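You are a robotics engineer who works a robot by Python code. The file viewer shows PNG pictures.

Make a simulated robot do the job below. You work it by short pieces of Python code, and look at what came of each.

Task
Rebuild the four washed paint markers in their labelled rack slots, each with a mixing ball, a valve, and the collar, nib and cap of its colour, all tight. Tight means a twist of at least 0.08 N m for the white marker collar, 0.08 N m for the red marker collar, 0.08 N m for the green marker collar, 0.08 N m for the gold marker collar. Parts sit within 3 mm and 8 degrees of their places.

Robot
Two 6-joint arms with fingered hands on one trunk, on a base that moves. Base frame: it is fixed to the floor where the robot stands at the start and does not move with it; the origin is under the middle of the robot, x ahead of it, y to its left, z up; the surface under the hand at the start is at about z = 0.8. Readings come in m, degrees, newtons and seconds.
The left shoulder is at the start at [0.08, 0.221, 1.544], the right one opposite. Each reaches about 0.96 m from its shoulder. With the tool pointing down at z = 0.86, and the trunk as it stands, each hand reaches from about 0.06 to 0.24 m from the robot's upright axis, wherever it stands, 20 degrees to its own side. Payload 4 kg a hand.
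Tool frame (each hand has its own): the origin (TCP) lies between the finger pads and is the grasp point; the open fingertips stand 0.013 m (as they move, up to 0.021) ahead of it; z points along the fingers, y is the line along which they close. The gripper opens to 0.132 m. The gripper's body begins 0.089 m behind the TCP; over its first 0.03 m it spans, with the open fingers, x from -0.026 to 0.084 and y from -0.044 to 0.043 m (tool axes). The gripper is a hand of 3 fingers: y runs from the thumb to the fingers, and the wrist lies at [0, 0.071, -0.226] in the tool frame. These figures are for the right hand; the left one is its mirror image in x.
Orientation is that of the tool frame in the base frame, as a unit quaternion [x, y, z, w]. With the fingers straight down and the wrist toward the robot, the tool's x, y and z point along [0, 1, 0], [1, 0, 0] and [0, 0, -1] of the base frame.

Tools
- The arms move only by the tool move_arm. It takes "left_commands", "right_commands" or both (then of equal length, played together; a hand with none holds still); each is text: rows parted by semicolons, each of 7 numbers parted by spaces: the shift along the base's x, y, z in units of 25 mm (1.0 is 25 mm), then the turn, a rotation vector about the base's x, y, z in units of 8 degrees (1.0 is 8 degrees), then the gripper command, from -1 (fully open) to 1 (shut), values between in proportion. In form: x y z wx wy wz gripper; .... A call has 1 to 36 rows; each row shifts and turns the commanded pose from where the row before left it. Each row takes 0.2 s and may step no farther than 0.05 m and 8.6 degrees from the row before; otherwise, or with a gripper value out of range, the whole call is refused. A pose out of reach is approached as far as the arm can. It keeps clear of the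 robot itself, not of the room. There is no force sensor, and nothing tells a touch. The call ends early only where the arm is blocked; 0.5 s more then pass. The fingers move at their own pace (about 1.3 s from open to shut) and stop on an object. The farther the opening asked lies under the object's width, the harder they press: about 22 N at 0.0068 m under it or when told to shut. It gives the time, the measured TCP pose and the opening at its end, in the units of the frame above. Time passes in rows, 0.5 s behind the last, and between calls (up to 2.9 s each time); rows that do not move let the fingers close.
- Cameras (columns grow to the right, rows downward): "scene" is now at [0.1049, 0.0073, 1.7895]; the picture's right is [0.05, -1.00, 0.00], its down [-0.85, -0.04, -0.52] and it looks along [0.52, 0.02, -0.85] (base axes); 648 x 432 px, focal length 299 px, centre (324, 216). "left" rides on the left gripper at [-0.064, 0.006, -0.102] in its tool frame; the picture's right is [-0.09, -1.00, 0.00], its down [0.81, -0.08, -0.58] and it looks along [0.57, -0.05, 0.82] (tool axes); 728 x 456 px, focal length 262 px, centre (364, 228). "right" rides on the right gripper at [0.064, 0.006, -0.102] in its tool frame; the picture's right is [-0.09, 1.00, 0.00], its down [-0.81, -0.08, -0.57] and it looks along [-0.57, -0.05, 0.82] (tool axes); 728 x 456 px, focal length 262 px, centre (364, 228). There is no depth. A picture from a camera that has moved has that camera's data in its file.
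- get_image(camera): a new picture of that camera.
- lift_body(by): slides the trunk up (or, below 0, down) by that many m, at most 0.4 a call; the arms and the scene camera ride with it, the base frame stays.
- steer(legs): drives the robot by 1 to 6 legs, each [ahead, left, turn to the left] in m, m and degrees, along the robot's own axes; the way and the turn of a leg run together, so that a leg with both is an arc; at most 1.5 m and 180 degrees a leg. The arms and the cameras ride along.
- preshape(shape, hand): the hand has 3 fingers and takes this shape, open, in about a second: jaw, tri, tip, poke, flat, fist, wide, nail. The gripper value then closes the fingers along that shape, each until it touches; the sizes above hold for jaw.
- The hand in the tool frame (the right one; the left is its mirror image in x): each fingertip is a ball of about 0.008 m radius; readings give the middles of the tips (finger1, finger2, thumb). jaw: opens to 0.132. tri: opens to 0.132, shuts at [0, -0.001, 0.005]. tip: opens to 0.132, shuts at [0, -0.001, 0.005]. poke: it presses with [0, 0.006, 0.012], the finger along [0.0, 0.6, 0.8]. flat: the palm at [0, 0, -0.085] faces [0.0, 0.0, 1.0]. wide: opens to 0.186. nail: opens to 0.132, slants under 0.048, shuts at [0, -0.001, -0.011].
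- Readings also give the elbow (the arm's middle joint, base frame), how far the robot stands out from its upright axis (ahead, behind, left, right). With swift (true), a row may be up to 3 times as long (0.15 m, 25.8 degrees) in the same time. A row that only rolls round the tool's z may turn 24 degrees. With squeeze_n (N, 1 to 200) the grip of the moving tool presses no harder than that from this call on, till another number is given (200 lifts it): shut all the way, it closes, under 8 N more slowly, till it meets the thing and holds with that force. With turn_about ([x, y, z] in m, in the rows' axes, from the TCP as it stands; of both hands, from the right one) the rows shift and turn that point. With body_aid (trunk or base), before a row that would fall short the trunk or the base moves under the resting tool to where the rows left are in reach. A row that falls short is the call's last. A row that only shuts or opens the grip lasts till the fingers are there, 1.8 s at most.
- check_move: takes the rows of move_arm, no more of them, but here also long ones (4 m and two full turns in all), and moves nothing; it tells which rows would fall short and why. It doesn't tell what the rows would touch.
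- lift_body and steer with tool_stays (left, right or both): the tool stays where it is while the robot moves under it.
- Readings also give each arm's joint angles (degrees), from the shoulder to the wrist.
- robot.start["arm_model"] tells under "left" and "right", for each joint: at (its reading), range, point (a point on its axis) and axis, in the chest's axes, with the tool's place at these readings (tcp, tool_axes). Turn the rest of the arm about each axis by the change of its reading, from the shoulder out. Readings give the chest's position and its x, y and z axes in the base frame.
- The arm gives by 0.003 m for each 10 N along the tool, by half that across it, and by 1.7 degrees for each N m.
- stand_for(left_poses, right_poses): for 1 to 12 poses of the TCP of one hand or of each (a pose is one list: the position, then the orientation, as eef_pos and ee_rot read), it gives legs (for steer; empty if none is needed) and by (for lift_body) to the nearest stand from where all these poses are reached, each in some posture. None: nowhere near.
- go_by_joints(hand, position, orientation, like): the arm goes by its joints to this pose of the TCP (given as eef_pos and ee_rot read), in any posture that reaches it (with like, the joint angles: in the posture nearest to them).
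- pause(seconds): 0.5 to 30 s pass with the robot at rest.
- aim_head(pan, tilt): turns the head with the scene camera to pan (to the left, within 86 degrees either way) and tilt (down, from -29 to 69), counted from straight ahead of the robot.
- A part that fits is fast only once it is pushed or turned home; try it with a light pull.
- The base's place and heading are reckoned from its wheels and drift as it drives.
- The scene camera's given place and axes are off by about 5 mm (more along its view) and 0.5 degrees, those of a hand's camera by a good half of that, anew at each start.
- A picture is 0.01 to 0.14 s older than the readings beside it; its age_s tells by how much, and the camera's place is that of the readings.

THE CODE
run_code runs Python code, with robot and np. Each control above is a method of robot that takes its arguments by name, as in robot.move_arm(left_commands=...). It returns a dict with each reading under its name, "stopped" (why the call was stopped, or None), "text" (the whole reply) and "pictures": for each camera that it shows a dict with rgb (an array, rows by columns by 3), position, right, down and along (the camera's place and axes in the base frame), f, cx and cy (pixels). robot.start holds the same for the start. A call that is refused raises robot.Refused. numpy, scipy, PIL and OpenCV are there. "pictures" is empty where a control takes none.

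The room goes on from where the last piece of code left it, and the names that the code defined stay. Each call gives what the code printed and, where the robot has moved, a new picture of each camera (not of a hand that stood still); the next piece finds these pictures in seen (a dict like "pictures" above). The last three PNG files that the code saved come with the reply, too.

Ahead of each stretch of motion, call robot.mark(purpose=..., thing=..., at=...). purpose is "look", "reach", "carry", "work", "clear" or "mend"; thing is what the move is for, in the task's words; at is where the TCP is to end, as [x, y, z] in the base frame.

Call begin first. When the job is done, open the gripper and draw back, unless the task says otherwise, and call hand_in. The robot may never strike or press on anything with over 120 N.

Request:
begin()

```text
The code runs in /workdir/runs/start0.
clock: 0.0
left_eef_pos: [0.2528, 0.7415, 1.0123]
left_ee_rot: [0.707, 0.708, -0.001, -0.001]
left_gripper_width: 0.1323
left_shape: jaw
left_fingertips: [[-0.0119, 0.0739, 0.0051], [0.0123, 0.0739, 0.0055], [-0.0001, -0.0754, 0.0042]]
left_joint angles: [65.0, 31.2, 0.0, 64.5, -38.3, -110.3, -74.0]
left_elbow: [0.1746, 0.4258, 1.2431]
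right_eef_pos: [0.6023, 0.0463, 1.0121]
right_ee_rot: [0.707, 0.707, -0.002, 0.0]
right_gripper_width: 0.132
right_shape: jaw
right_fingertips: [[0.0117, 0.0734, 0.0054], [-0.0118, 0.0743, 0.0051], [0.0003, -0.0751, 0.0041]]
right_joint angles: [-24.1, 51.5, 0.0, 28.0, 17.0, -115.8, 26.5]
right_elbow: [0.3722, -0.09, 1.3398]
trunk travel left (down, up): [-0.797, 0.043]
robot x, y, heading: [0.0024, 0.002, -0.1]
stands out: [0.738, 0.29, 0.789, 0.312]
chest position: [0.0044, 0.0023, 1.5445]
chest axes: [[1.0, 0.0, -0.0027], [0.0, 1.0, -0.0021], [0.0027, 0.0021, 1.0]]
head pan, tilt: [2.8, 58.4]
at 0 s; pictures: scene, right, left
```

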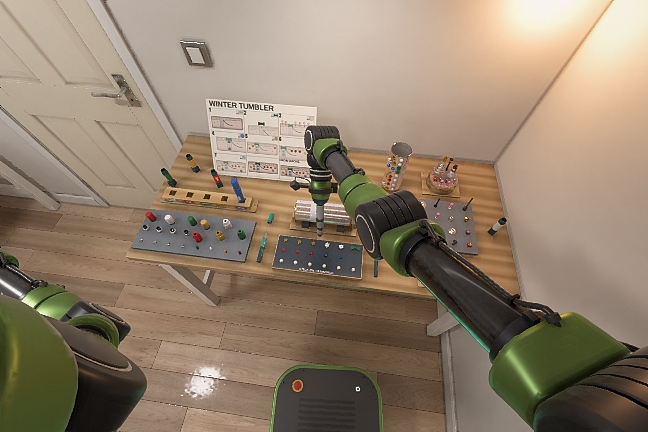

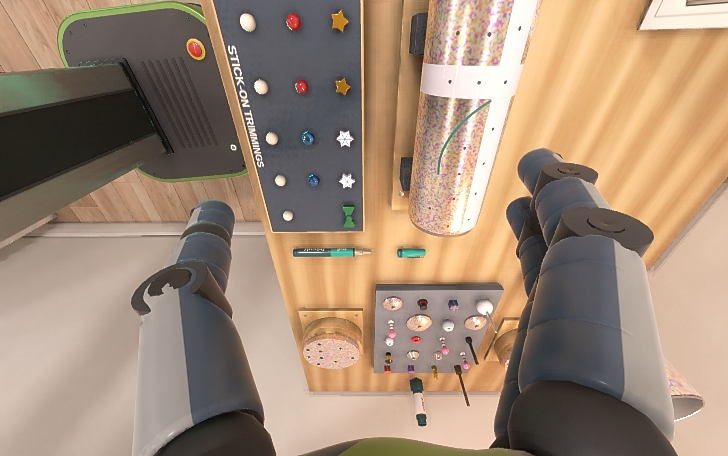

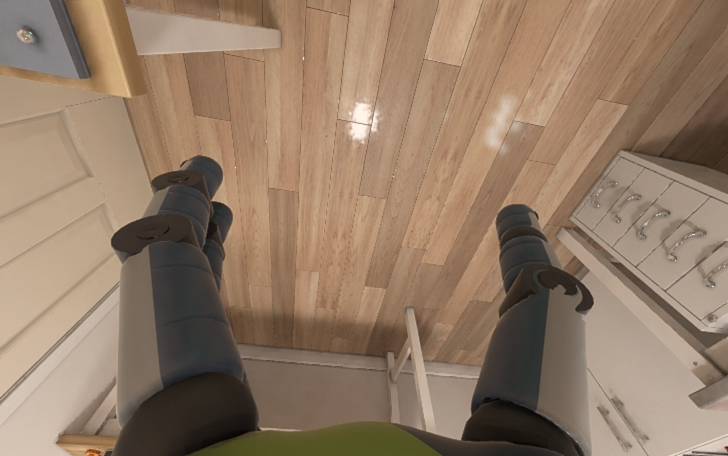

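```python
from PIL import Image
import cv2, json
print({k:(v if k not in('pictures','text') else None) for k,v in robot.start.items()})
p=robot.get_image(camera='scene')
print(p.keys())
s=p['pictures']['scene']
print({k:v for k,v in s.items() if k!='rgb'})
def crop(pic,box,scale,name):
    im=Image.fromarray(pic['rgb']).crop(box)
    im=im.resize((im.width*scale,im.height*scale),Image.BICUBIC); im.save(name)
crop(s,(120,140,290,280),7,'a.png')
crop(s,(195,90,335,190),8,'b.png')
```

```text
{'stopped': None, 'text': None, 'clock': 0.0, 'left_eef_pos': [0.2528, 0.7415, 1.0123], 'left_ee_rot': [0.707, 0.708, -0.001, -0.001], 'left_gripper_width': 0.1323, 'left_shape': 'jaw', 'left_fingertips': [[-0.0119, 0.0739, 0.0051], [0.0123, 0.0739, 0.0055], [-0.0001, -0.0754, 0.0042]], 'left_joint angles': [65.0, 31.2, 0.0, 64.5, -38.3, -110.3, -74.0], 'left_elbow': [0.1746, 0.4258, 1.2431], 'right_eef_pos': [0.6023, 0.0463, 1.0121], 'right_ee_rot': [0.707, 0.707, -0.002, 0.0], 'right_gripper_width': 0.132, 'right_shape': 'jaw', 'right_fingertips': [[0.0117, 0.0734, 0.0054], [-0.0118, 0.0743, 0.0051], [0.0003, -0.0751, 0.0041]], 'right_joint angles': [-24.1, 51.5, 0.0, 28.0, 17.0, -115.8, 26.5], 'right_elbow': [0.3722, -0.09, 1.3398], 'trunk travel left (down, up)': [-0.797, 0.043], 'robot x, y, heading': [0.0024, 0.002, -0.1], 'stands out': [0.738, 0.29, 0.789, 0.312], 'chest position': [0.0044, 0.0023, 1.5445], 'chest axes': [[1.0, 0.0, -0.0027], [0.0, 1.0, -0.0021], [0.0027, 0.0021, 1.0]], 'head pan, tilt': [2.8, 58.4], 'pictures': None, 'arm_model': {'left': {'at': [65.02, 31.23, 0.0, 64.55, -38.33, -110.25, -74.01], 'range': [[-107.0, 107.0], [-66.0, 124.0], [0.0, 0.0], [2.0, 147.0], [-164.0, 164.0], [-115.0, 115.0], [-172.0, 172.0]], 'point': [[0.0756, 0.2173, 0.1044], [0.0759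, 0.2175, 0.0008], [0.1008, 0.2706, -0.0952], [0.1725, 0.4238, -0.2995], [0.2201, 0.526, -0.3259], [0.3178, 0.7357, -0.3018], [0.273, 0.7359, -0.3556]], 'axis': [[-0.0027, -0.0021, 1.0], [0.9065, -0.4222, 0.0015], [0.0, 0.0, 0.0], [0.9065, -0.4222, 0.0015], [-0.4198, -0.9017, -0.1037], [0.7391, -0.2733, -0.6157], [0.6395, -0.0023, 0.7688]], 'slides': [False, False, False, False, False, False, False], 'tcp': [0.248, 0.7364, -0.5277], 'tool_axes': [[-0.0003, 1.0, 0.0032], [1.0, 0.0003, 0.0042], [0.0042, 0.0032, -1.0]]}, 'right': {'at': [-24.13, 51.46, 0.0, 27.97, 16.98, -115.77, 26.48], 'range': [[-107.0, 107.0], [-66.0, 124.0], [0.0, 0.0], [2.0, 147.0], [-164.0, 164.0], [-115.0, 115.0], [-172.0, 172.0]], 'point': [[0.0756, -0.2244, 0.1035], [0.0759, -0.2241, -0.0001], [0.1564, -0.188, -0.0699], [0.3657, -0.0941, -0.203], [0.4577, -0.0529, -0.2601], [0.6664, 0.0407, -0.302], [0.6217, 0.0409, -0.3558]], 'axis': [[0.0027, 0.0021, -1.0], [0.4088, -0.9126, -0.0009], [0.0, 0.0, 0.0], [0.4088, -0.9126, -0.0009], [0.8976, 0.4023, -0.1801], [0.3429, -0.8941, -0.2881], [-0.6397, 0.0024, -0.7686]], 'slides': [False, False, False, False, False, False, False], 'tcp': [0.5966, 0.0414, -0.5279], 'tool_axes': [[-0.0002, 1.0, 0.0032], [1.0, 0.0001, 0.004], [0.004, 0.0032, -1.0]]}}}
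dict_keys(['stopped', 'text', 'taken', 'pictures'])
{'position': array([0.1049, 0.0073, 1.7895]), 'right': array([ 0.049 , -0.9988,  0.002 ]), 'down': array([-0.8523, -0.0429, -0.5213]), 'along': array([ 0.5207,  0.0238, -0.8534]), 'f': 299.3, 'cx': 324.0, 'cy': 216.0, 'age_s': 0.045}
at 0 s; pictures: a.png, b.png
```

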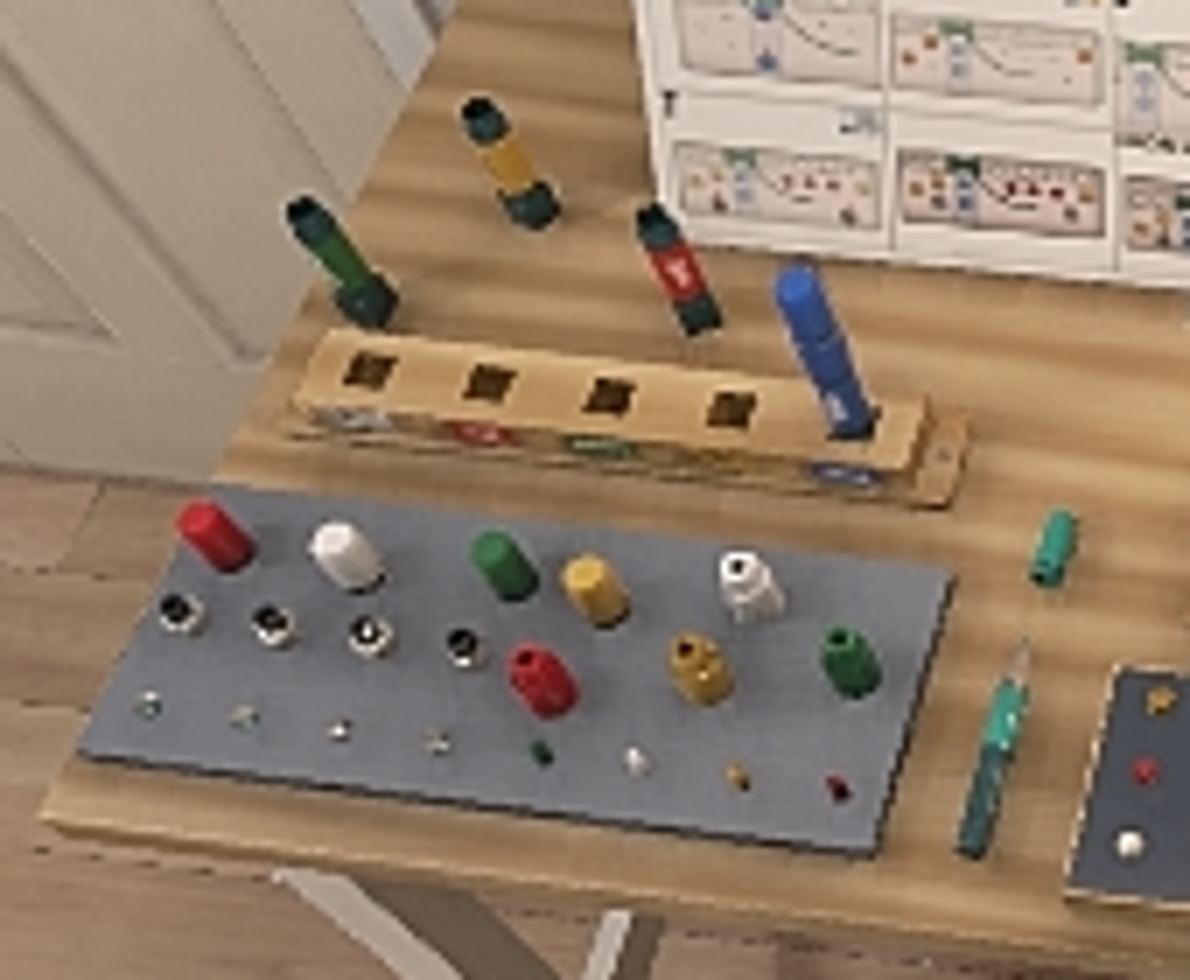

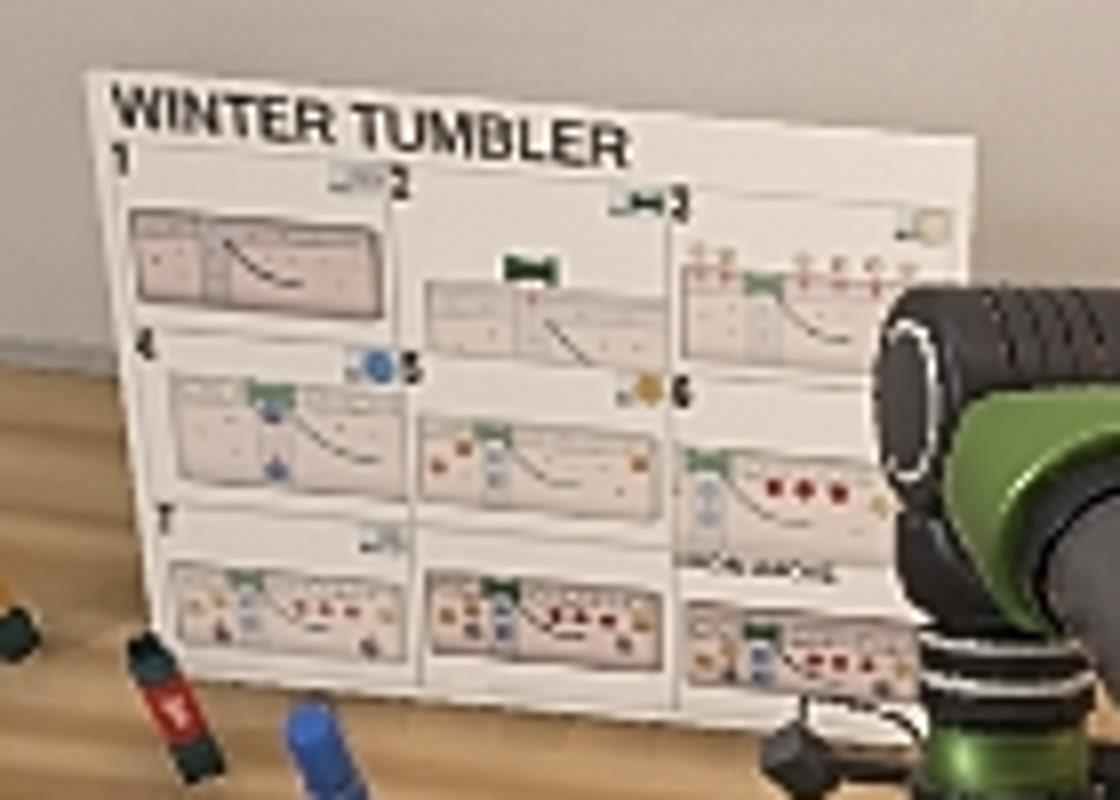

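```python
def ray(pic,u,v):
    d=np.array(pic['along'])+np.array(pic['right'])*(u-pic['cx'])/pic['f']+np.array(pic['down'])*(v-pic['cy'])/pic['f']
    return np.array(pic['position']),d/np.linalg.norm(d)
def hit(pic,u,v,z):
    o,d=ray(pic,u,v); return o+d*(z-o[2])/d[2]
def proj(pic,P):
    d=np.array(P)-np.array(pic['position'])
    z=d@np.array(pic['along'])
    return np.array([pic['cx']+pic['f']*(d@np.array(pic['right']))/z, pic['cy']+pic['f']*(d@np.array(pic['down']))/z])
s0=s
def c(u,v): return (120+u/7,140+v/7)
for n,(u,v,z) in dict(green_foot=(368,305,.81),gold_foot=(535,210,.81),red_foot=(703,318,.81),slot_w=(370,370,.84),slot_r=(490,383,.84),slot_g=(608,396,.84),slot_y=(732,409,.84),slot_b=(852,422,.84),
   capR=(232,550,.805),capW=(360,570,.805),capG=(515,580,.805),capY=(606,606,.805),colW=(760,600,.805),colG=(858,678,.805),colR=(555,698,.805),colY=(712,686,.805),
   v1=(182,615,.81),v2=(274,626,.81),v3=(371,637,.81),v4=(466,649,.81),b1=(149,704,.807),b2=(245,716,.807),b3=(340,729,.807),b4=(437,742,.807),nG=(541,752,.81),nW=(637,762,.81),nY=(738,776,.81),nR=(838,789,.81),
   matc1=(78,750,.803),matc2=(872,853,.803),matc3=(955,572,.803),matc4=(213,483,.803),tabc=(40,815,.8)).items():
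    print(n,hit(s,*c(u,v),z).round(3))
print('white',hit(s,491,233,.81))
print('table corners',[hit(s,u,v,.8).round(3) for u,v in [(126,256),(188,134),(495,165),(520,300)]])
crop(s,(400,130,540,300),6,'a.png')
crop(robot.start['pictures']['right'],(280,270,520,440),5,'b.png')
```

```text
green_foot [0.827 0.663 0.81 ]
gold_foot [0.903 0.584 0.81 ]
red_foot [0.827 0.465 0.81 ]
slot_w [0.76  0.627 0.84 ]
slot_r [0.755 0.558 0.84 ]
slot_g [0.749 0.491 0.84 ]
slot_y [0.744 0.42  0.84 ]
slot_b [0.739 0.353 0.84 ]
capR [0.661 0.688 0.805]
capW [0.652 0.614 0.805]
capG [0.65  0.528 0.805]
capY [0.637 0.475 0.805]
colW [0.645 0.393 0.805]
colG [0.6   0.331 0.805]
colR [0.581 0.487 0.805]
colY [0.592 0.407 0.805]
v1 [0.617 0.697 0.81 ]
v2 [0.613 0.646 0.81 ]
v3 [0.609 0.592 0.81 ]
v4 [0.605 0.54  0.81 ]
b1 [0.566 0.697 0.807]
b2 [0.561 0.645 0.807]
b3 [0.556 0.593 0.807]
b4 [0.551 0.54  0.807]
nG [0.547 0.484 0.81 ]
nW [0.544 0.433 0.81 ]
nY [0.539 0.38  0.81 ]
nR [0.534 0.327 0.81 ]
matc1 [0.54  0.727 0.803]
matc2 [0.503 0.306 0.803]
matc3 [0.668 0.291 0.803]
matc4 [0.705 0.715 0.803]
tabc [0.504 0.734 0.8  ]
white [ 0.65982878 -0.5879522   0.81      ]
table corners [array([0.506, 0.734, 0.8  ]), array([1.123, 0.688, 0.8  ]), array([ 1.004, -0.692,  0.8  ]), array([ 0.416, -0.629,  0.8  ])]
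at 0 s; pictures: a.png, b.png
```

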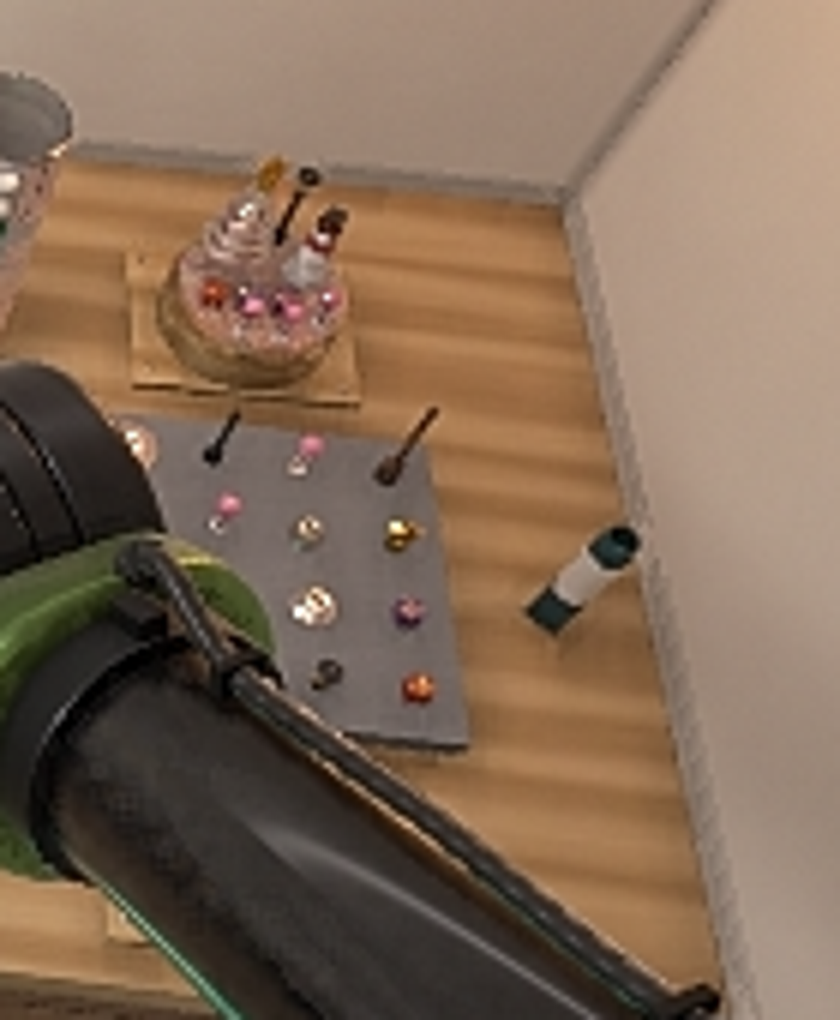

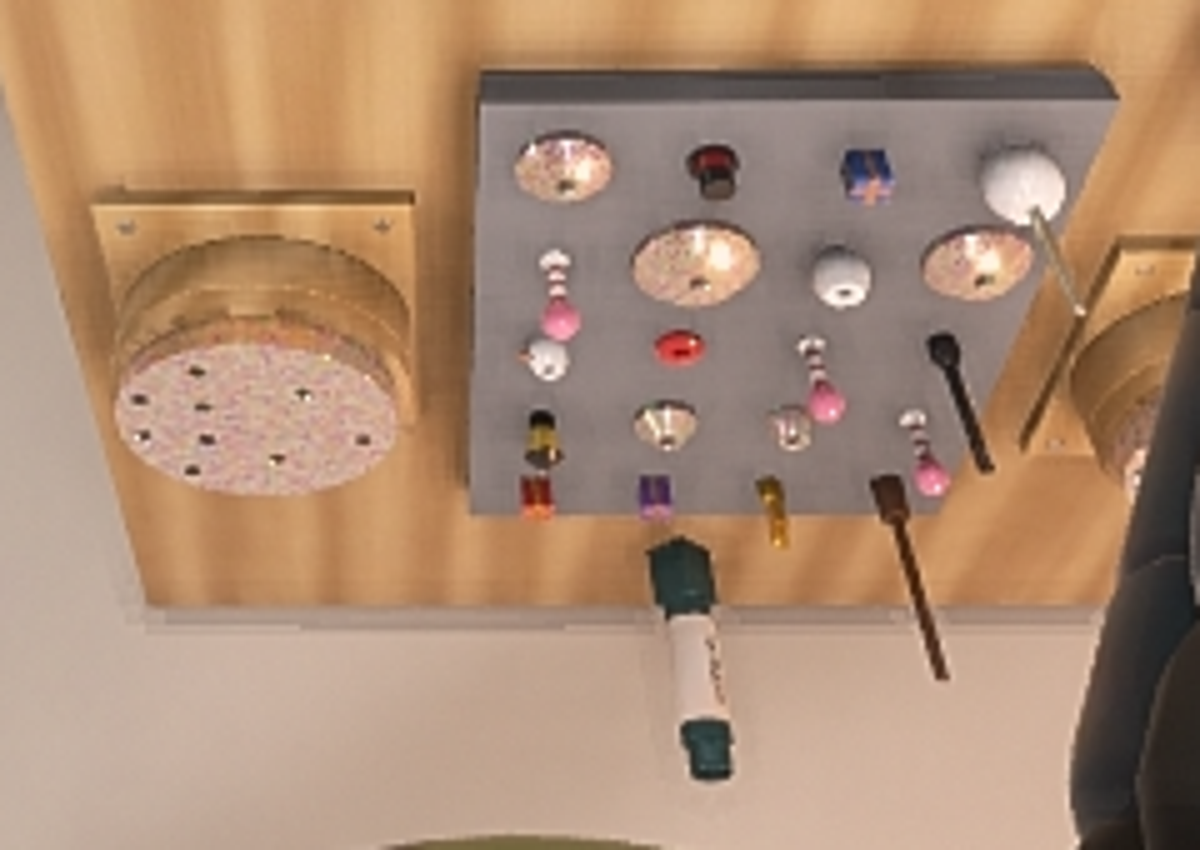

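```python
from scipy.spatial.transform import Rotation as Rot
from scipy.optimize import least_squares
AM=robot.start['arm_model']
IDX=[0,1,3,4,5,6]
def fk(hand,q,pts=False):
    m=AM[hand]; R=np.eye(3); t=np.zeros(3); P=[]
    for i,qi in zip(IDX,q):
        a=np.array(m['axis'][i]); a=a/np.linalg.norm(a); p=np.array(m['point'][i])
        P.append(R@p+t)
        Ri=Rot.from_rotvec(a*np.radians(qi-m['at'][i])).as_matrix()
        t=R@(p-Ri@p)+t; R=R@Ri
    T=R@np.array(m['tcp'])+t; Rt=R@np.array(m['tool_axes']).T
    return (T,Rt,P) if pts else (T,Rt)
def Rdown(yaw):
    # yaw=0: tool x->+y, y->+x, z->down ; yaw turns about base z
    return Rot.from_euler('z',yaw,degrees=True).as_matrix()@np.array([[0,1,0],[1,0,0],[0,0,-1.]])
def ik(hand,T,Rt,q0):
    m=AM[hand]; lo=np.array([m['range'][i][0] for i in IDX]); hi=np.array([m['range'][i][1] for i in IDX])
    def f(q):
        t,R=fk(hand,q); return np.r_[(t-T)*10,Rot.from_matrix(R@Rt.T).as_rotvec()]
    r=least_squares(f,np.clip(q0,lo+.1,hi-.1),bounds=(lo,hi),x_scale=50,max_nfev=60)
    return r.x,np.linalg.norm(r.fun)
q0={h:np.array([AM[h]['at'][i] for i in IDX]) for h in AM}
# explore yaw ranges for right hand at chest-frame points
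for dz in (-0.65,-0.5,-0.4,-0.3):
  for (x,y) in ((0.5,0.0),(0.68,0.0)):
    out=[]
    for sgn in (1,-1):
        q=q0['right'].copy(); o=[]
        for yaw in range(0,sgn*361,sgn*30):
            q,e=ik('right',np.array([x,y,dz]),Rdown(yaw),q)
            o.append(f"{yaw}:{'ok' if e<0.005 else 'X'}")
        out.append(' '.join(o))
    print(dz,x,y); print('  ',out[0]); print('  ',out[1])
for nm,foot,top in (('red',c(703,318),c(652,215)),('gold',c(535,210),c(478,110)),('green',c(368,305),c(300,208)),('blue',c(852,422),c(795,283))):
    z0=.84 if nm=='blue' else .81
    F=hit(s,*foot,z0); o,d=ray(s,*top); t=((F-o)[:2]@d[:2])/(d[:2]@d[:2]); print(nm,(o+t*d).round(3),F.round(3))
```

```text
-0.65 0.5 0.0
   0:ok 30:ok 60:ok 90:ok 120:ok 150:ok 180:ok 210:X 240:X 270:X 300:ok 330:ok 360:ok
   0:ok -30:ok -60:ok -90:ok -120:ok -150:X -180:X -210:X -240:ok -270:ok -300:ok -330:X -360:X
-0.65 0.68 0.0
   0:X 30:X 60:X 90:X 120:X 150:X 180:ok 210:X 240:X 270:X 300:X 330:X 360:X
   0:X -30:X -60:X -90:X -120:X -150:X -180:X -210:X -240:X -270:X -300:X -330:X -360:X
-0.5 0.5 0.0
   0:X 30:X 60:X 90:X 120:X 150:X 180:X 210:X 240:X 270:X 300:X 330:X 360:X
   0:X -30:X -60:X -90:X -120:X -150:X -180:X -210:X -240:X -270:X -300:X -330:X -360:X
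-0.5 0.68 0.0
   0:X 30:X 60:X 90:X 120:X 150:X 180:X 210:X 240:X 270:X 300:X 330:X 360:X
   0:X -30:X -60:X -90:X -120:X -150:X -180:X -210:X -240:X -270:X -300:X -330:X -360:X
-0.4 0.5 0.0
   0:X 30:X 60:X 90:X 120:X 150:X 180:X 210:X 240:X 270:X 300:X 330:X 360:X
   0:X -30:X -60:X -90:X -120:X -150:X -180:X -210:X -240:X -270:X -300:X -330:X -360:X
-0.4 0.68 0.0
   0:X 30:X 60:ok 90:X 120:X 150:X 180:X 210:X 240:X 270:X 300:X 330:X 360:X
   0:X -30:X -60:X -90:X -120:X -150:X -180:X -210:X -240:X -270:X -300:X -330:X -360:X
-0.3 0.5 0.0
   0:X 30:X 60:X 90:X 120:X 150:X 180:X 210:X 240:X 270:X 300:X 330:X 360:X
   0:X -30:X -60:X -90:X -120:X -150:X -180:X -210:X -240:X -270:X -300:X -330:X -360:X
-0.3 0.68 0.0
   0:X 30:X 60:X 90:X 120:X 150:X 180:X 210:X 240:X 270:X 300:X 330:X 360:X
   0:X -30:X -60:X -90:X -120:X -150:X -180:X -210:X -240:X -270:X -300:X -330:X -360:X
red [0.827 0.465 0.903] [0.827 0.465 0.81 ]
gold [0.903 0.585 0.898] [0.903 0.584 0.81 ]
green [0.827 0.663 0.897] [0.827 0.663 0.81 ]
blue [0.739 0.353 0.962] [0.739 0.353 0.84 ]
at 0 s; pictures: none, as the robot has not moved
```

```python
def fkj(hand,q):
    m=AM[hand]; R=np.eye(3); t=np.zeros(3); P=[];A=[]
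    for i,qi in zip(IDX,q):
        a=np.array(m['axis'][i]); a=a/np.linalg.norm(a); p=np.array(m['point'][i])
        P.append(R@p+t); A.append(R@a)
        th=np.radians(qi-m['at'][i]); K=np.array([[0,-a[2],a[1]],[a[2],0,-a[0]],[-a[1],a[0],0]])
        Ri=np.eye(3)+np.sin(th)*K+(1-np.cos(th))*K@K
        t=R@(p-Ri@p)+t; R=R@Ri
    T=R@np.array(m['tcp'])+t; Rt=R@np.array(m['tool_axes']).T
    A=np.array(A);P=np.array(P)
    J=np.vstack([np.cross(A,T-P).T,A.T])
    return T,Rt,J,P
LO={h:np.array([AM[h]['range'][i][0] for i in IDX]) for h in AM}; HI={h:np.array([AM[h]['range'][i][1] for i in IDX]) for h in AM}
def rv(R):
    return cv2.Rodrigues(np.ascontiguousarray(R))[0].ravel()
def ikf(hand,T,Rt,q,n=40):
    q=np.array(q,float)
    for k in range(n):
        t,R,J,P=fkj(hand,q); e=np.r_[T-t,rv(Rt@R.T)]
        if np.linalg.norm(e)<2e-4: return q,True
        dq=np.degrees(J.T@np.linalg.solve(J@J.T+1e-4*np.eye(6),e))
        m=np.abs(dq).max()
        if m>25: dq*=25/m
        q=q+dq
    return q,False
def inlim(hand,q,mg=0): return bool(np.all(q>=LO[hand]+mg) and np.all(q<=HI[hand]-mg))
rng=np.random.default_rng(0)
def allik(hand,T,Rt,n=12):
    S=[]
    for k in range(n):
        q,ok=ikf(hand,T,Rt,rng.uniform(LO[hand],HI[hand]))
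        q=(q+180)%360-180
        if ok and inlim(hand,q) and not any(np.abs(q-x).max()<3 for x in S): S.append(q)
    return S
np.set_printoptions(suppress=True,linewidth=200)
for dz in (-0.62,-0.5,-0.35):
  for (x,y) in ((0.5,-0.1),(0.68,-0.1)):
    print(dz,x,y)
    for yaw in range(0,360,30):
        print('   ',yaw,[list(q.round().astype(int).tolist()) for q in allik('right',np.array([x,y,dz]),Rdown(yaw))])
```

```text
-0.62 0.5 -0.1
    0 []
    30 []
    60 []
    90 [[-25, 13, 76, 143, 105, 109], [-25, 13, 76, -37, -105, -71]]
    120 [[-25, 7, 84, 140, 88, 85], [-25, 7, 84, -40, -88, -95]]
    150 [[-24, 2, 91, -34, -70, -121], [-24, 2, 91, 146, 70, 59]]
    180 [[-19, -1, 94, -15, -56, -157]]
    210 [[-14, -1, 94, 13, -55, 160]]
    240 [[-9, 2, 91, -148, 69, -56], [-9, 2, 91, 32, -69, 124]]
    270 [[-7, 7, 85, -140, 87, -83], [-7, 7, 85, 40, -87, 97]]
    300 [[-8, 13, 77, 38, -104, 73], [-8, 13, 77, -142, 104, -107]]
    330 []
-0.62 0.68 -0.1
    0 []
    30 []
    60 []
    90 []
    120 [[-18, 44, 25, -43, -67, -85], [-18, 44, 25, 137, 67, 95]]
    150 [[-16, 33, 46, -35, -55, -119], [-16, 33, 46, 145, 55, 61]]
    180 [[-13, 29, 53, -12, -44, -161]]
    210 [[-9, 29, 53, 19, -45, 150], [-9, 29, 52, -161, 45, -30]]
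    240 [[-6, 35, 43, -142, 58, -69], [-6, 35, 43, 38, -58, 111]]
    270 []
    300 []
    330 []
-0.5 0.5 -0.1
    0 []
    30 []
    60 []
    90 []
    120 [[-25, 9, 102, -41, -103, -107], [-25, 9, 102, 139, 103, 73]]
    150 [[-24, 4, 108, -31, -87, -132], [-24, 4, 108, 149, 87, 48]]
    180 [[-19, 1, 112, -13, -75, -162]]
    210 [[-14, 1, 112, 11, -75, 164]]
    240 [[-9, 4, 109, 30, -86, 134], [-9, 4, 109, -150, 86, -46]]
    270 [[-7, 9, 103, -139, 102, -71], [-7, 9, 103, 41, -102, 109]]
    300 []
    330 []
-0.5 0.68 -0.1
    0 []
    30 []
    60 [[-16, 59, 17, 152, 106, 136], [-16, 59, 18, -28, -106, -45], [-16, 65, 6, -27, -101, -42]]
    90 [[-18, 45, 45, 141, 102, 104], [-18, 45, 45, -39, -102, -76]]
    120 [[-18, 36, 60, -39, -88, -104], [-18, 36, 60, 141, 88, 76]]
    150 [[-16, 30, 71, -29, -73, -132], [-16, 30, 71, 151, 73, 48]]
    180 [[-13, 27, 76, -9, -64, -166]]
    210 [[-9, 28, 75, 14, -66, 158]]
    240 [[-6, 31, 69, 32, -76, 125], [-6, 31, 69, -148, 76, -55]]
    270 [[-5, 38, 57, -140, 91, -83], [-5, 38, 57, 40, -91, 98]]
    300 [[-6, 47, 41, -143, 104, -110], [-6, 47, 41, 37, -104, 70]]
    330 []
-0.35 0.5 -0.1
    0 []
    30 []
    60 []
    90 []
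    120 []
    150 [[-24, 15, 122, -33, -108, -145], [-24, 15, 122, 147, 108, 35]]
    180 [[-19, 13, 126, -13, -100, -167]]
    210 [[-14, 13, 126, 10, -100, 169]]
    240 [[-9, 15, 122, 31, -107, 147], [-9, 15, 122, -149, 107, -33]]
    270 []
    300 []
    330 []
-0.35 0.68 -0.1
    0 []
    30 []
    60 []
    90 []
    120 [[-18, 42, 76, 139, 104, 63], [-18, 42, 76, -41, -104, -117]]
    150 [[-16, 37, 85, -28, -92, -142], [-16, 37, 85, 152, 92, 38]]
    180 [[-13, 34, 90, -8, -85, -169]]
    210 [[-9, 35, 89, 13, -86, 163]]
    240 [[-6, 38, 84, 31, -95, 136], [-6, 38, 84, -149, 95, -44]]
    270 [[-5, 43, 74, 42, -107, 112], [-5, 43, 74, -138, 107, -68]]
    300 []
    330 []
at 0 s; pictures: none, as the robot has not moved
```

```python
def tri(obs):
    A=np.zeros((3,3));b=np.zeros(3);L=[]
    for pic,u,v in obs:
        o,d=ray(pic,u,v); M=np.eye(3)-np.outer(d,d); A+=M;b+=M@o;L.append((o,M))
    P=np.linalg.solve(A,b); return P,[round(float(np.linalg.norm(M@(P-o))),4) for o,M in L]
r0=robot.start['pictures']['right']; l0=robot.start['pictures']['left']
P,e=tri([(s,297.5,385.5),(r0,195,49)]);print('estop',P,e)
P2,e=tri([(s,358,389),(r0,233,147)]);print('btn',P2,e)
for uv in [(328,366),(273,400),(382,400),(285,372),(372,374)]: print(hit(s,*uv,P2[2]).round(3))
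print('leg L bottom',hit(s,216,303,0).round(3),'leg R bottom',hit(s,432,334,0).round(3), 'rear leg', hit(l0,279,38,0))
print('wall floor', hit(s,448,340,0).round(3),hit(s,455,430,0).round(3),hit(s,441,400,0).round(3))
print('card',hit(s,214,175,.8).round(3),hit(s,300,183,.8).round(3))
print('white top',tri([(s,400+622/6,130+540/6),(r0,280+712/5,270+772/5)]))
print('white foot',tri([(s,400+552/6,130+612/6),(r0,280+682/5,270+572/5)]))
print('table right edge', hit(r0,320,391,.8), hit(r0,480,391,.8))
crop(s,(0,0,648,432),2,'a.png')
crop(r0,(390,365,450,435),14,'b.png')
crop(s,(480,210,515,245),24,'c.png')
```

```text
estop [0.1494892  0.13270986 0.25000655] [0.0076, 0.0076]
btn [ 0.14762008 -0.13876036  0.2412868 ] [0.0078, 0.0078]
[ 0.236 -0.008  0.241]
[0.09  0.228 0.241]
[ 0.113 -0.251  0.241]
[0.201 0.188 0.241]
[ 0.213 -0.211  0.241]
leg L bottom [0.559 0.669 0.   ] leg R bottom [ 0.447 -0.591  0.   ] rear leg [0.55130348 0.68749468 0.        ]
wall floor [ 0.42  -0.676  0.   ] [ 0.007 -0.641  0.   ] [ 0.129 -0.592  0.   ]
card [0.888 0.509 0.8  ] [0.864 0.142 0.8  ]
white top (array([ 0.67409653, -0.60072378,  0.88401218]), [0.0012, 0.0012])
white foot (array([ 0.67353366, -0.60101222,  0.798371  ]), [0.0023, 0.0023])
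table right edge [ 0.42653032 -0.61470113  0.8       ] [ 0.84073718 -0.65194507  0.8       ]
at 0 s; pictures: a.png, b.png, c.png
```

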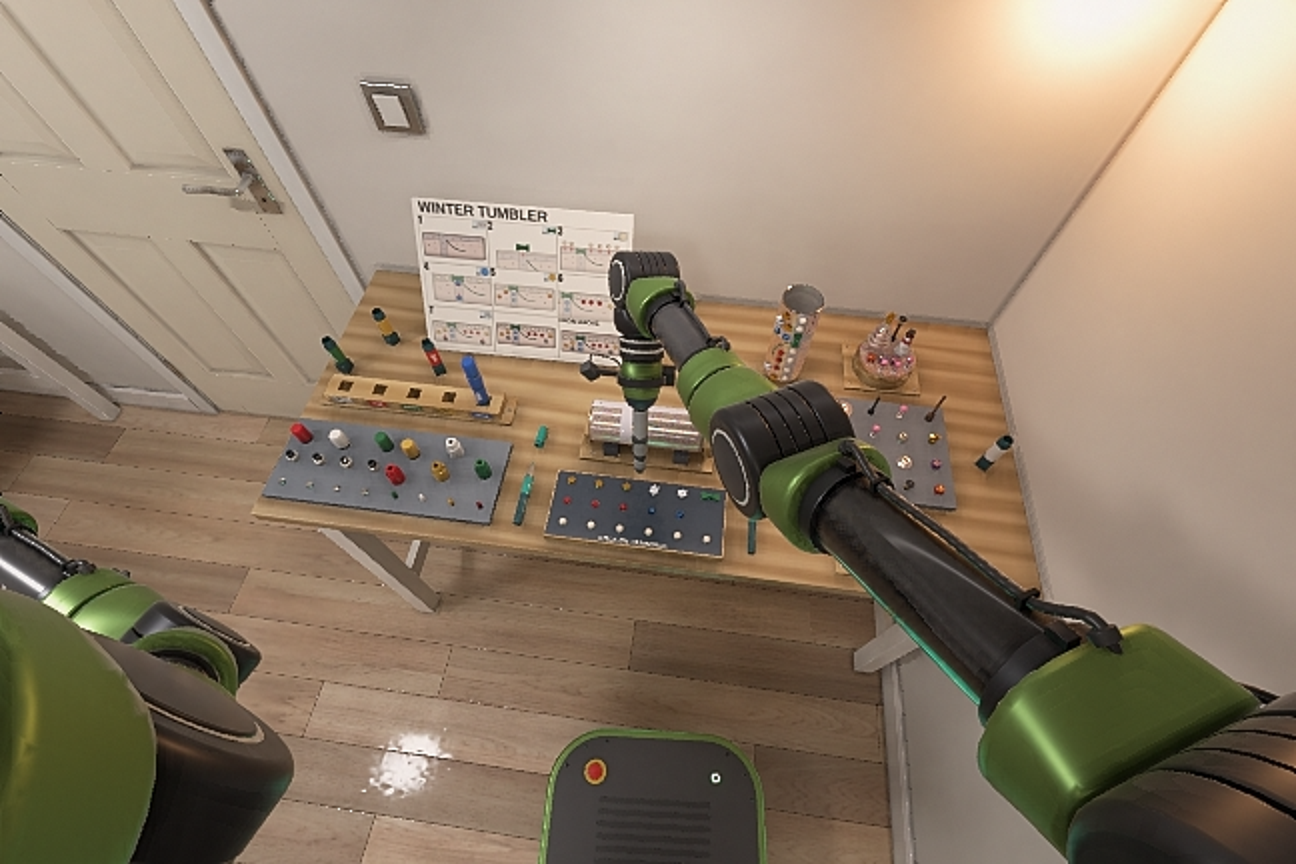

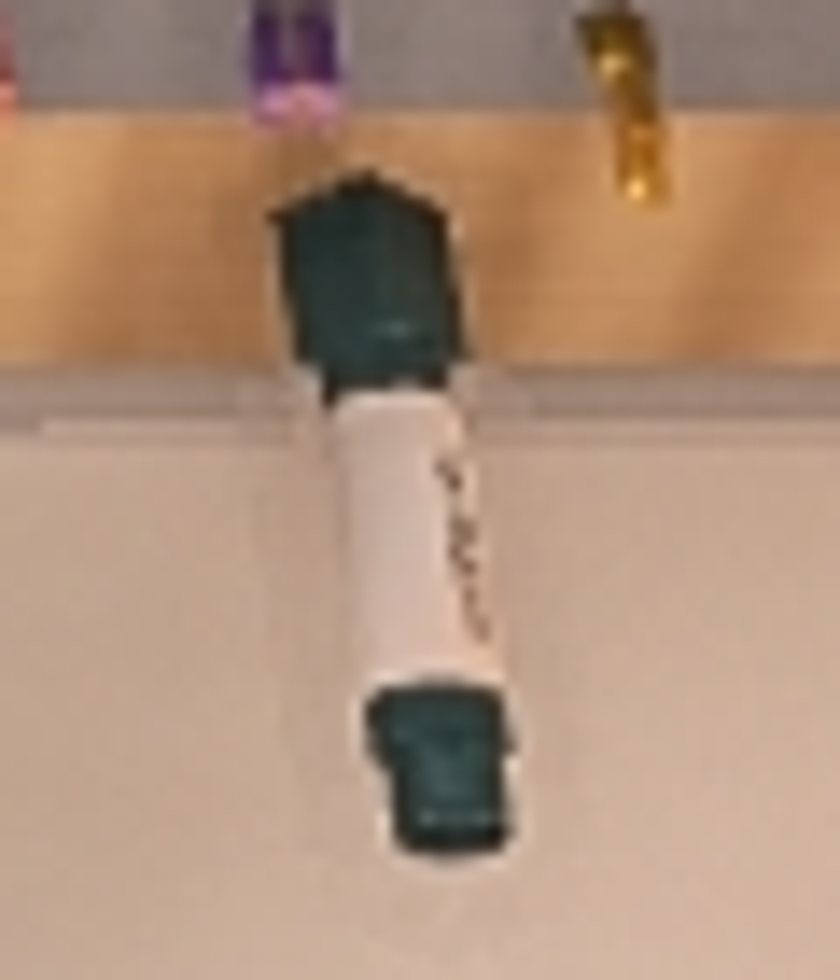

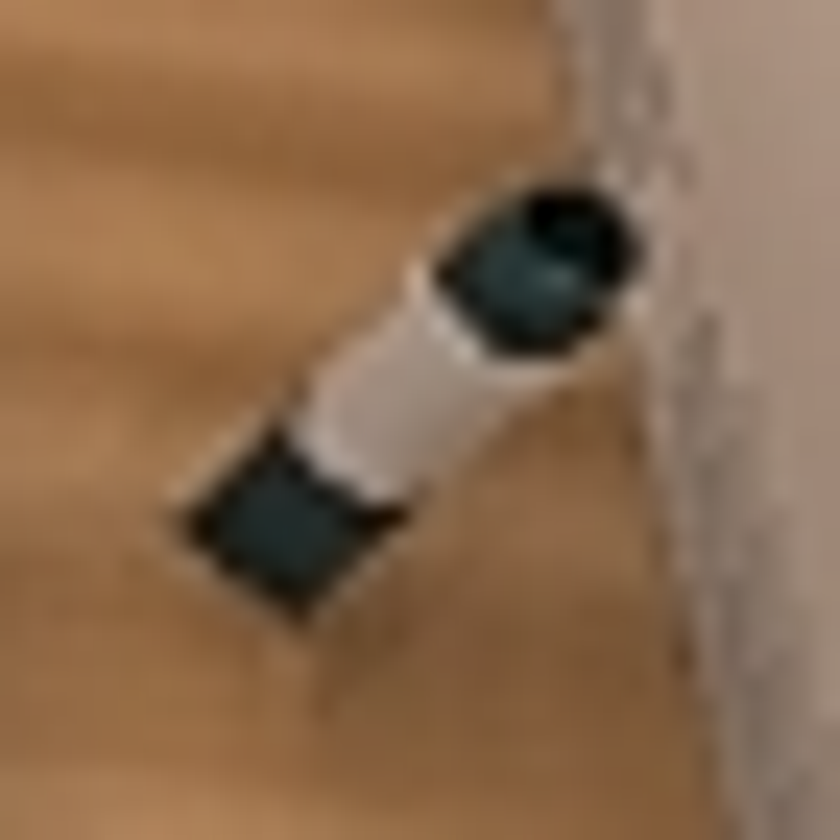

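```python
def yawrange(hand,T,y0=120,q=None,mg=1):
    if q is None: q=np.array([-20,20,60,-35,-85,-100.])
    q,ok=ikf(hand,T,Rdown(y0),q)
    if not(ok and inlim(hand,q,mg)): return None
    out=[]
    for sg in(-1,1):
        qq=q.copy();y=y0
        while abs(y-y0)<400:
            q2,ok=ikf(hand,T,Rdown(y+5*sg),qq,n=12)
            if not(ok and inlim(hand,q2,mg)) or q2[2]<8: break
            qq=q2;y+=5*sg
        out.append(y)
    return out
for dz in(-0.60,-0.64,-0.66,-0.68,-0.70,-0.735,-0.77):
    print(dz,[(d,yawrange('right',np.array([0.076+d,-0.224,dz]))) for d in (0.24,0.3,0.36,0.40,0.43,0.46,0.49,0.52,0.56,0.6)])
```

```text
-0.6 [(0.24, [75, 170]), (0.3, [75, 170]), (0.36, [70, 170]), (0.4, [70, 170]), (0.43, [65, 170]), (0.46, [60, 170]), (0.49, [55, 170]), (0.52, [45, 170]), (0.56, [40, 170]), (0.6, [80, 170])]
-0.64 [(0.24, [65, 175]), (0.3, [65, 170]), (0.36, [60, 170]), (0.4, [55, 170]), (0.43, [50, 170]), (0.46, [45, 170]), (0.49, [25, 170]), (0.52, [10, 170]), (0.56, [70, 170]), (0.6, [105, 170])]
-0.66 [(0.24, [60, 175]), (0.3, [60, 175]), (0.36, [55, 170]), (0.4, [50, 170]), (0.43, [40, 170]), (0.46, [25, 170]), (0.49, [-170, 170]), (0.52, [45, 170]), (0.56, [85, 170]), (0.6, [115, 175])]
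-0.68 [(0.24, [50, 175]), (0.3, [50, 175]), (0.36, [45, 170]), (0.4, [35, 170]), (0.43, [25, 170]), (0.46, [-170, 170]), (0.49, [10, 170]), (0.52, [60, 170]), (0.56, [95, 175]), (0.6, None)]
-0.7 [(0.24, [40, 175]), (0.3, [40, 175]), (0.36, [30, 175]), (0.4, [10, 175]), (0.43, [-175, 170]), (0.46, [-175, 175]), (0.49, [45, 175]), (0.52, [75, 175]), (0.56, [110, 175]), (0.6, None)]
-0.735 [(0.24, [-175, 175]), (0.3, [-175, 175]), (0.36, [-175, 175]), (0.4, [-175, 175]), (0.43, [-175, 175]), (0.46, [50, 175]), (0.49, [80, 175]), (0.52, [105, 175]), (0.56, None), (0.6, None)]
-0.77 [(0.24, [-175, 175]), (0.3, [-175, 175]), (0.36, [-175, 175]), (0.4, [-175, 175]), (0.43, [60, 175]), (0.46, [85, 175]), (0.49, [110, 175]), (0.52, None), (0.56, None), (0.6, None)]
at 0 s; pictures: none, as the robot has not moved
```

```python
ST={'r':robot.start}
LOG=[]   # (tag, hand, pos, R, pic)
def Rq(q): return Rot.from_quat(q).as_matrix()
def pose(hand='right',r=None):
    r=r or ST['r']; return np.array(r[hand+'_eef_pos']),Rq(r[hand+'_ee_rot'])
def joints(hand='right'):
    j=ST['r'][hand+'_joint angles']; return np.array([j[i] for i in IDX])
def chest():
    r=ST['r']; return np.array(r['chest position']),np.array(r['chest axes']).T
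def yawof(R): return np.degrees(np.arctan2(R[1,1],R[0,1]))
def tiltof(R): return np.degrees(np.arccos(np.clip(-R[2,2],-1,1)))
def g_of(w): return float(np.clip(1-2*w/0.132,-1,1))
def rows_from(path,p0,R0):
    out=[];p,R=p0,R0
    for P,Rn,g in path:
        out.append(np.r_[(P-p)/0.025,np.degrees(rv(Rn@R.T))/8,g]); p,R=P,Rn
    return out
def fmt(rows): return '; '.join(' '.join(f'{x:.4f}' for x in r) for r in rows)
cp,cR=chest()
Tg=np.array([0.43,-0.565,0.995]); Rg=Rdown(80)
qg,ok=ikf('right',cR.T@(Tg-cp),cR.T@Rg,[30,20,60,-35,-85,-100.]);print(qg,ok)
qs=joints()
for t in np.linspace(0,1,11):
    T,R=fk('right',qs+(qg-qs)*t); print((cp+cR@T).round(3),round(yawof(R)),round(tiltof(R)))
```

```text
[  37.07476656   11.39686649   90.96100817  -35.22229525  -83.0051712  -118.79930988] True
[0.6   0.043 1.015] 0 0
[ 0.642 -0.008  1.001] 5 9
[ 0.672 -0.066  0.991] 11 17
[ 0.689 -0.128  0.986] 19 23
[ 0.692 -0.194  0.982] 28 26
[ 0.681 -0.261  0.979] 39 28
[ 0.655 -0.328  0.978] 50 27
[ 0.617 -0.394  0.977] 59 23
[ 0.565 -0.456  0.979] 67 17
[ 0.503 -0.514  0.984] 74 10
[ 0.43  -0.565  0.995] 80 0
at 0 s; pictures: none, as the robot has not moved
```

```python
def ease(n):
    t=np.arange(1,n+1)/n; return 0.5*t+0.5*(3*t**2-2*t**3)
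path=[]
p0,R0=pose()
Te,Re=fk('right',qs); off=p0-(cp+cR@Te)
for t in ease(22):
    T,R=fk('right',qs+(qg-qs)*t); 
    U,_,Vt=np.linalg.svd(cR@R)
    path.append((cp+cR@T+off*(1-t),U@Vt,-1+(g_of(0.06)+1)*t))
rows=rows_from(path,p0,R0)
print(max(np.linalg.norm(r[:3]) for r in rows),max(np.linalg.norm(r[3:6]) for r in rows))
print(robot.check_move(right_commands=fmt(rows))['text'])
```

```text
1.6807210325240787 0.6833338273017076
every row is in reach
right fingertips at the last pose, as now bent (base frame): [[0.428, -0.492, 0.993], [0.452, -0.496, 0.993], [0.415, -0.641, 0.993]]
at 0 s; pictures: scene
```

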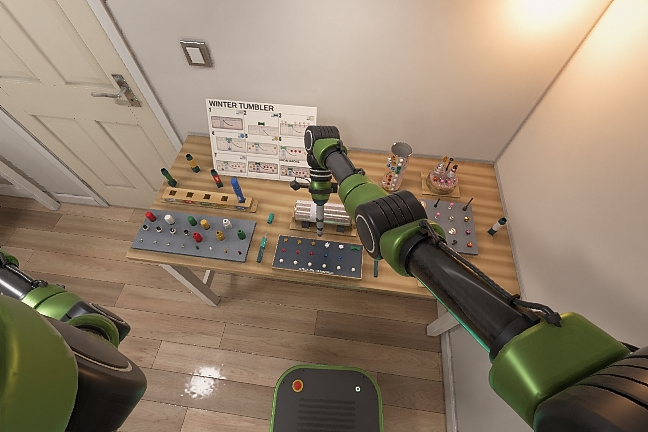

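```python
def rec(r,tag):
    ST['r']=r
    for h in('right','left'):
        if h in r.get('pictures',{}):
            p,R=pose(h,r); LOG.append(dict(tag=tag,hand=h,p=p,R=R,pic=r['pictures'][h],tips=np.array(r[h+'_fingertips']),w=r[h+'_gripper_width']))
    return r
def snap(tag,h='right'):
    pic=robot.get_image(camera=h)['pictures'][h]; p,R=pose(h); r=ST['r']
    LOG.append(dict(tag=tag,hand=h,p=p,R=R,pic=pic,tips=np.array(r[h+'_fingertips']),w=r[h+'_gripper_width'])); return LOG[-1]
def show(h='right'):
    r=ST['r'];p,R=pose(h)
    print('t',r['clock'],'stop',r['stopped'],'p',p,'yaw %.1f tilt %.2f'%(yawof(R),tiltof(R)),'w',r[h+'_gripper_width'],'q',joints(h),'chest',r['chest position'])
robot.mark(purpose='reach',thing='white marker barrel',at=[0.67,-0.595,0.875])
r=rec(robot.move_arm(right_commands=fmt(rows)),'w0')
print(r['text']); print(r['pictures'].keys())
```

```text
clock: 5.0
left_eef_pos: [0.253, 0.7419, 1.0118]
left_ee_rot: [0.707, 0.708, -0.001, -0.001]
left_gripper_width: 0.1323
left_shape: jaw
left_fingertips: [[-0.0119, 0.0739, 0.0051], [0.0123, 0.0739, 0.0055], [-0.0001, -0.0754, 0.0042]]
left_joint angles: [65.0, 31.6, 0.0, 63.6, -38.3, -110.0, -73.7]
left_elbow: [0.1788, 0.4304, 1.2445]
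right_eef_pos: [0.4288, -0.5635, 0.9971]
right_ee_rot: [0.083, 0.997, -0.001, -0.003]
right_gripper_width: 0.0589
right_shape: jaw
right_fingertips: [[0.0117, 0.0381, 0.0052], [-0.0113, 0.0377, 0.0048], [0.0003, -0.038, 0.0033]]
right_joint angles: [37.4, 11.3, 0.0, 91.6, -35.0, -83.1, -119.8]
right_elbow: [0.167, -0.2905, 1.1837]
right joints allow a turn about the tool's z of: [50.0, -40.0]
trunk travel left (down, up): [-0.797, 0.043]
robot x, y, heading: [0.0024, 0.0021, -0.1]
stands out: [0.5, 0.29, 0.79, 0.637]
chest position: [0.003, 0.0024, 1.5457]
chest axes: [[1.0, 0.0003, -0.0021], [-0.0003, 1.0, -0.0014], [0.0021, 0.0014, 1.0]]
head pan, tilt: [2.8, 58.4]
dict_keys([])
at 5 s; pictures: scene, right
```

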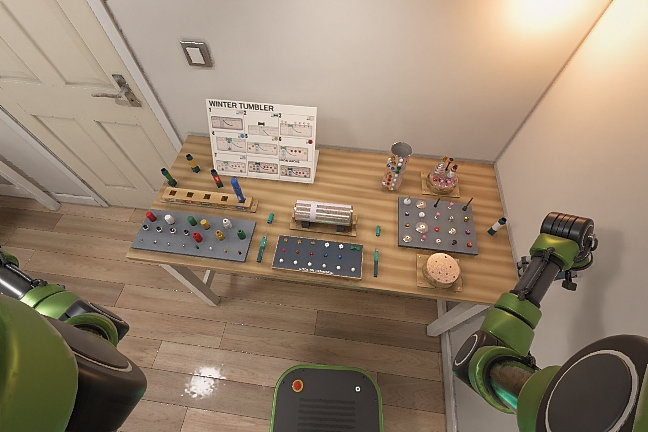

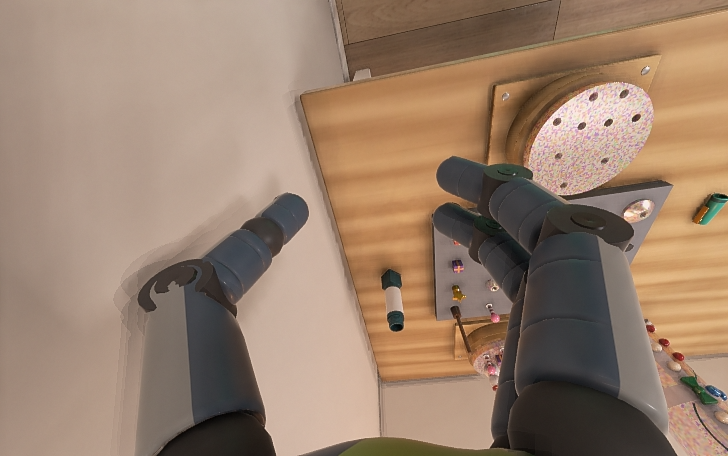

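```python
L=snap('w0'); r1=L['pic']; s1=robot.get_image(camera='scene')['pictures']['scene']
print({k:v for k,v in r1.items() if k!='rgb'})
print('corner',tri([(r0,308,392),(r1,301,95)]), hit(r1,301,95,.8), hit(r1,382,382,.8))
print('wall line', hit(r1,296,92,.8),hit(r1,376,382,.8))
print('top',tri([(r0,280+712/5,270+772/5),(r1,396.5,326.5),(s1,400+622/6,130+540/6)]))
crop(r1,(365,260,425,340),12,'a.png')
print(L['R'].T@(r1['position']-L['p']), L['R'].T@r1['right'],L['R'].T@r1['down'],L['R'].T@r1['along'])
```

```text
{'position': array([ 0.3667, -0.5461,  1.0996]), 'right': array([ 0.2575,  0.9663, -0.0012]), 'down': array([ 0.794 , -0.2107,  0.5703]), 'along': array([ 0.5509, -0.1478, -0.8214]), 'f': 262.0, 'cx': 364.0, 'cy': 228.0, 'age_s': 0.045}
corner (array([ 0.39155542, -0.62088681,  0.79806419]), [0.0016, 0.0016]) [ 0.38987809 -0.61979753  0.8       ] [ 1.00456608 -0.67256476  0.8       ]
wall line [ 0.38598689 -0.62366684  0.8       ] [ 1.00096869 -0.68620683  0.8       ]
top (array([ 0.67065626, -0.5885853 ,  0.890421  ]), [0.0036, 0.0055, 0.0075])
[ 0.06471687  0.00663727 -0.10214251] [-0.09417243  0.99557601 -0.00182597] [-0.81458296 -0.07793447 -0.57485077] [-0.5725195  -0.05263105  0.81822063]
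at 5 s; pictures: a.png
```

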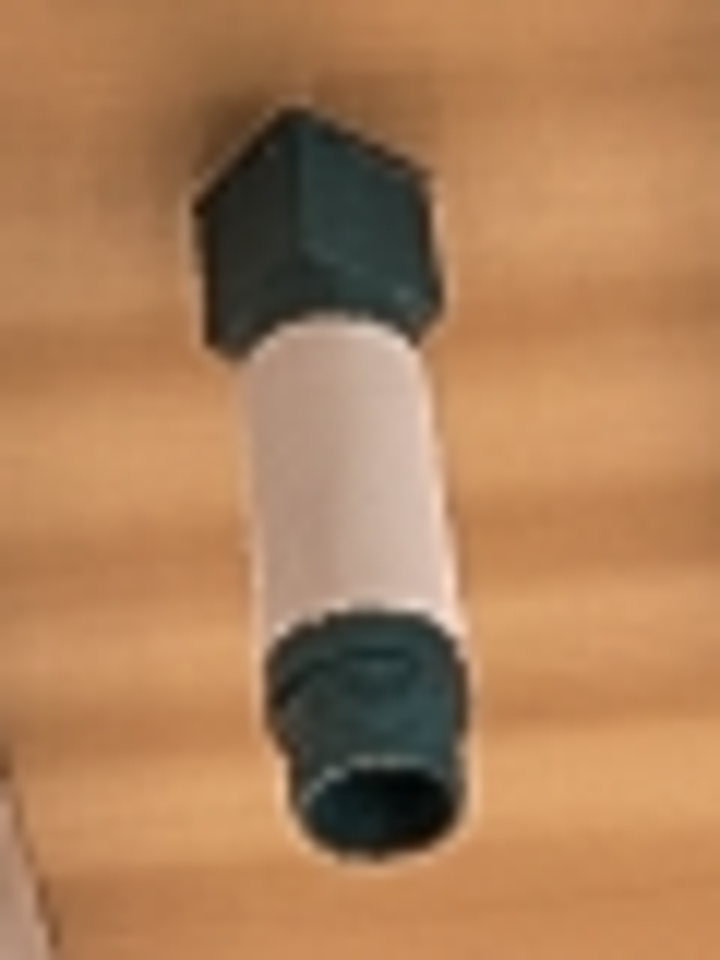

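```python
def vline(obs):
    A=[];b=[]
    for pic,u,v in obs:
        o,d=ray(pic,u,v); n=np.array([-d[1],d[0]]);n/=np.linalg.norm(n);A.append(n);b.append(n@o[:2])
    return np.linalg.lstsq(np.array(A),np.array(b),rcond=None)[0]
print(vline([(s1,560,74),(r1,380.5,430)]),vline([(s1,600,17),(r1,380.5,410)]))
print('skirting',hit(r1,336,0,0),hit(r1,350,80,0),hit(r1,330,0,0.08),hit(r1,344,80,0.08))
crop(r1,(280,0,420,456),3,'a.png')
crop(s1,(470,0,648,240),4,'b.png')
# foot corners
def cc(u,v): return 365+u/12,260+v/12
for uv in[(297,108),(193,205),(432,170)]: print(hit(r1,*cc(*uv),0.8))
```

```text
[ 0.99274151 -0.67849432] [ 0.99605734 -0.67735805]
skirting [ 0.22684185 -0.60261     0.        ] [ 0.45191986 -0.62342652  0.        ] [ 0.23245088 -0.61562473  0.08      ] [ 0.44046352 -0.63753439  0.08      ]
[ 0.65328416 -0.58120472  0.8       ]
[ 0.66705502 -0.59819669  0.8       ]
[ 0.66883303 -0.56623666  0.8       ]
at 5 s; pictures: a.png, b.png
```

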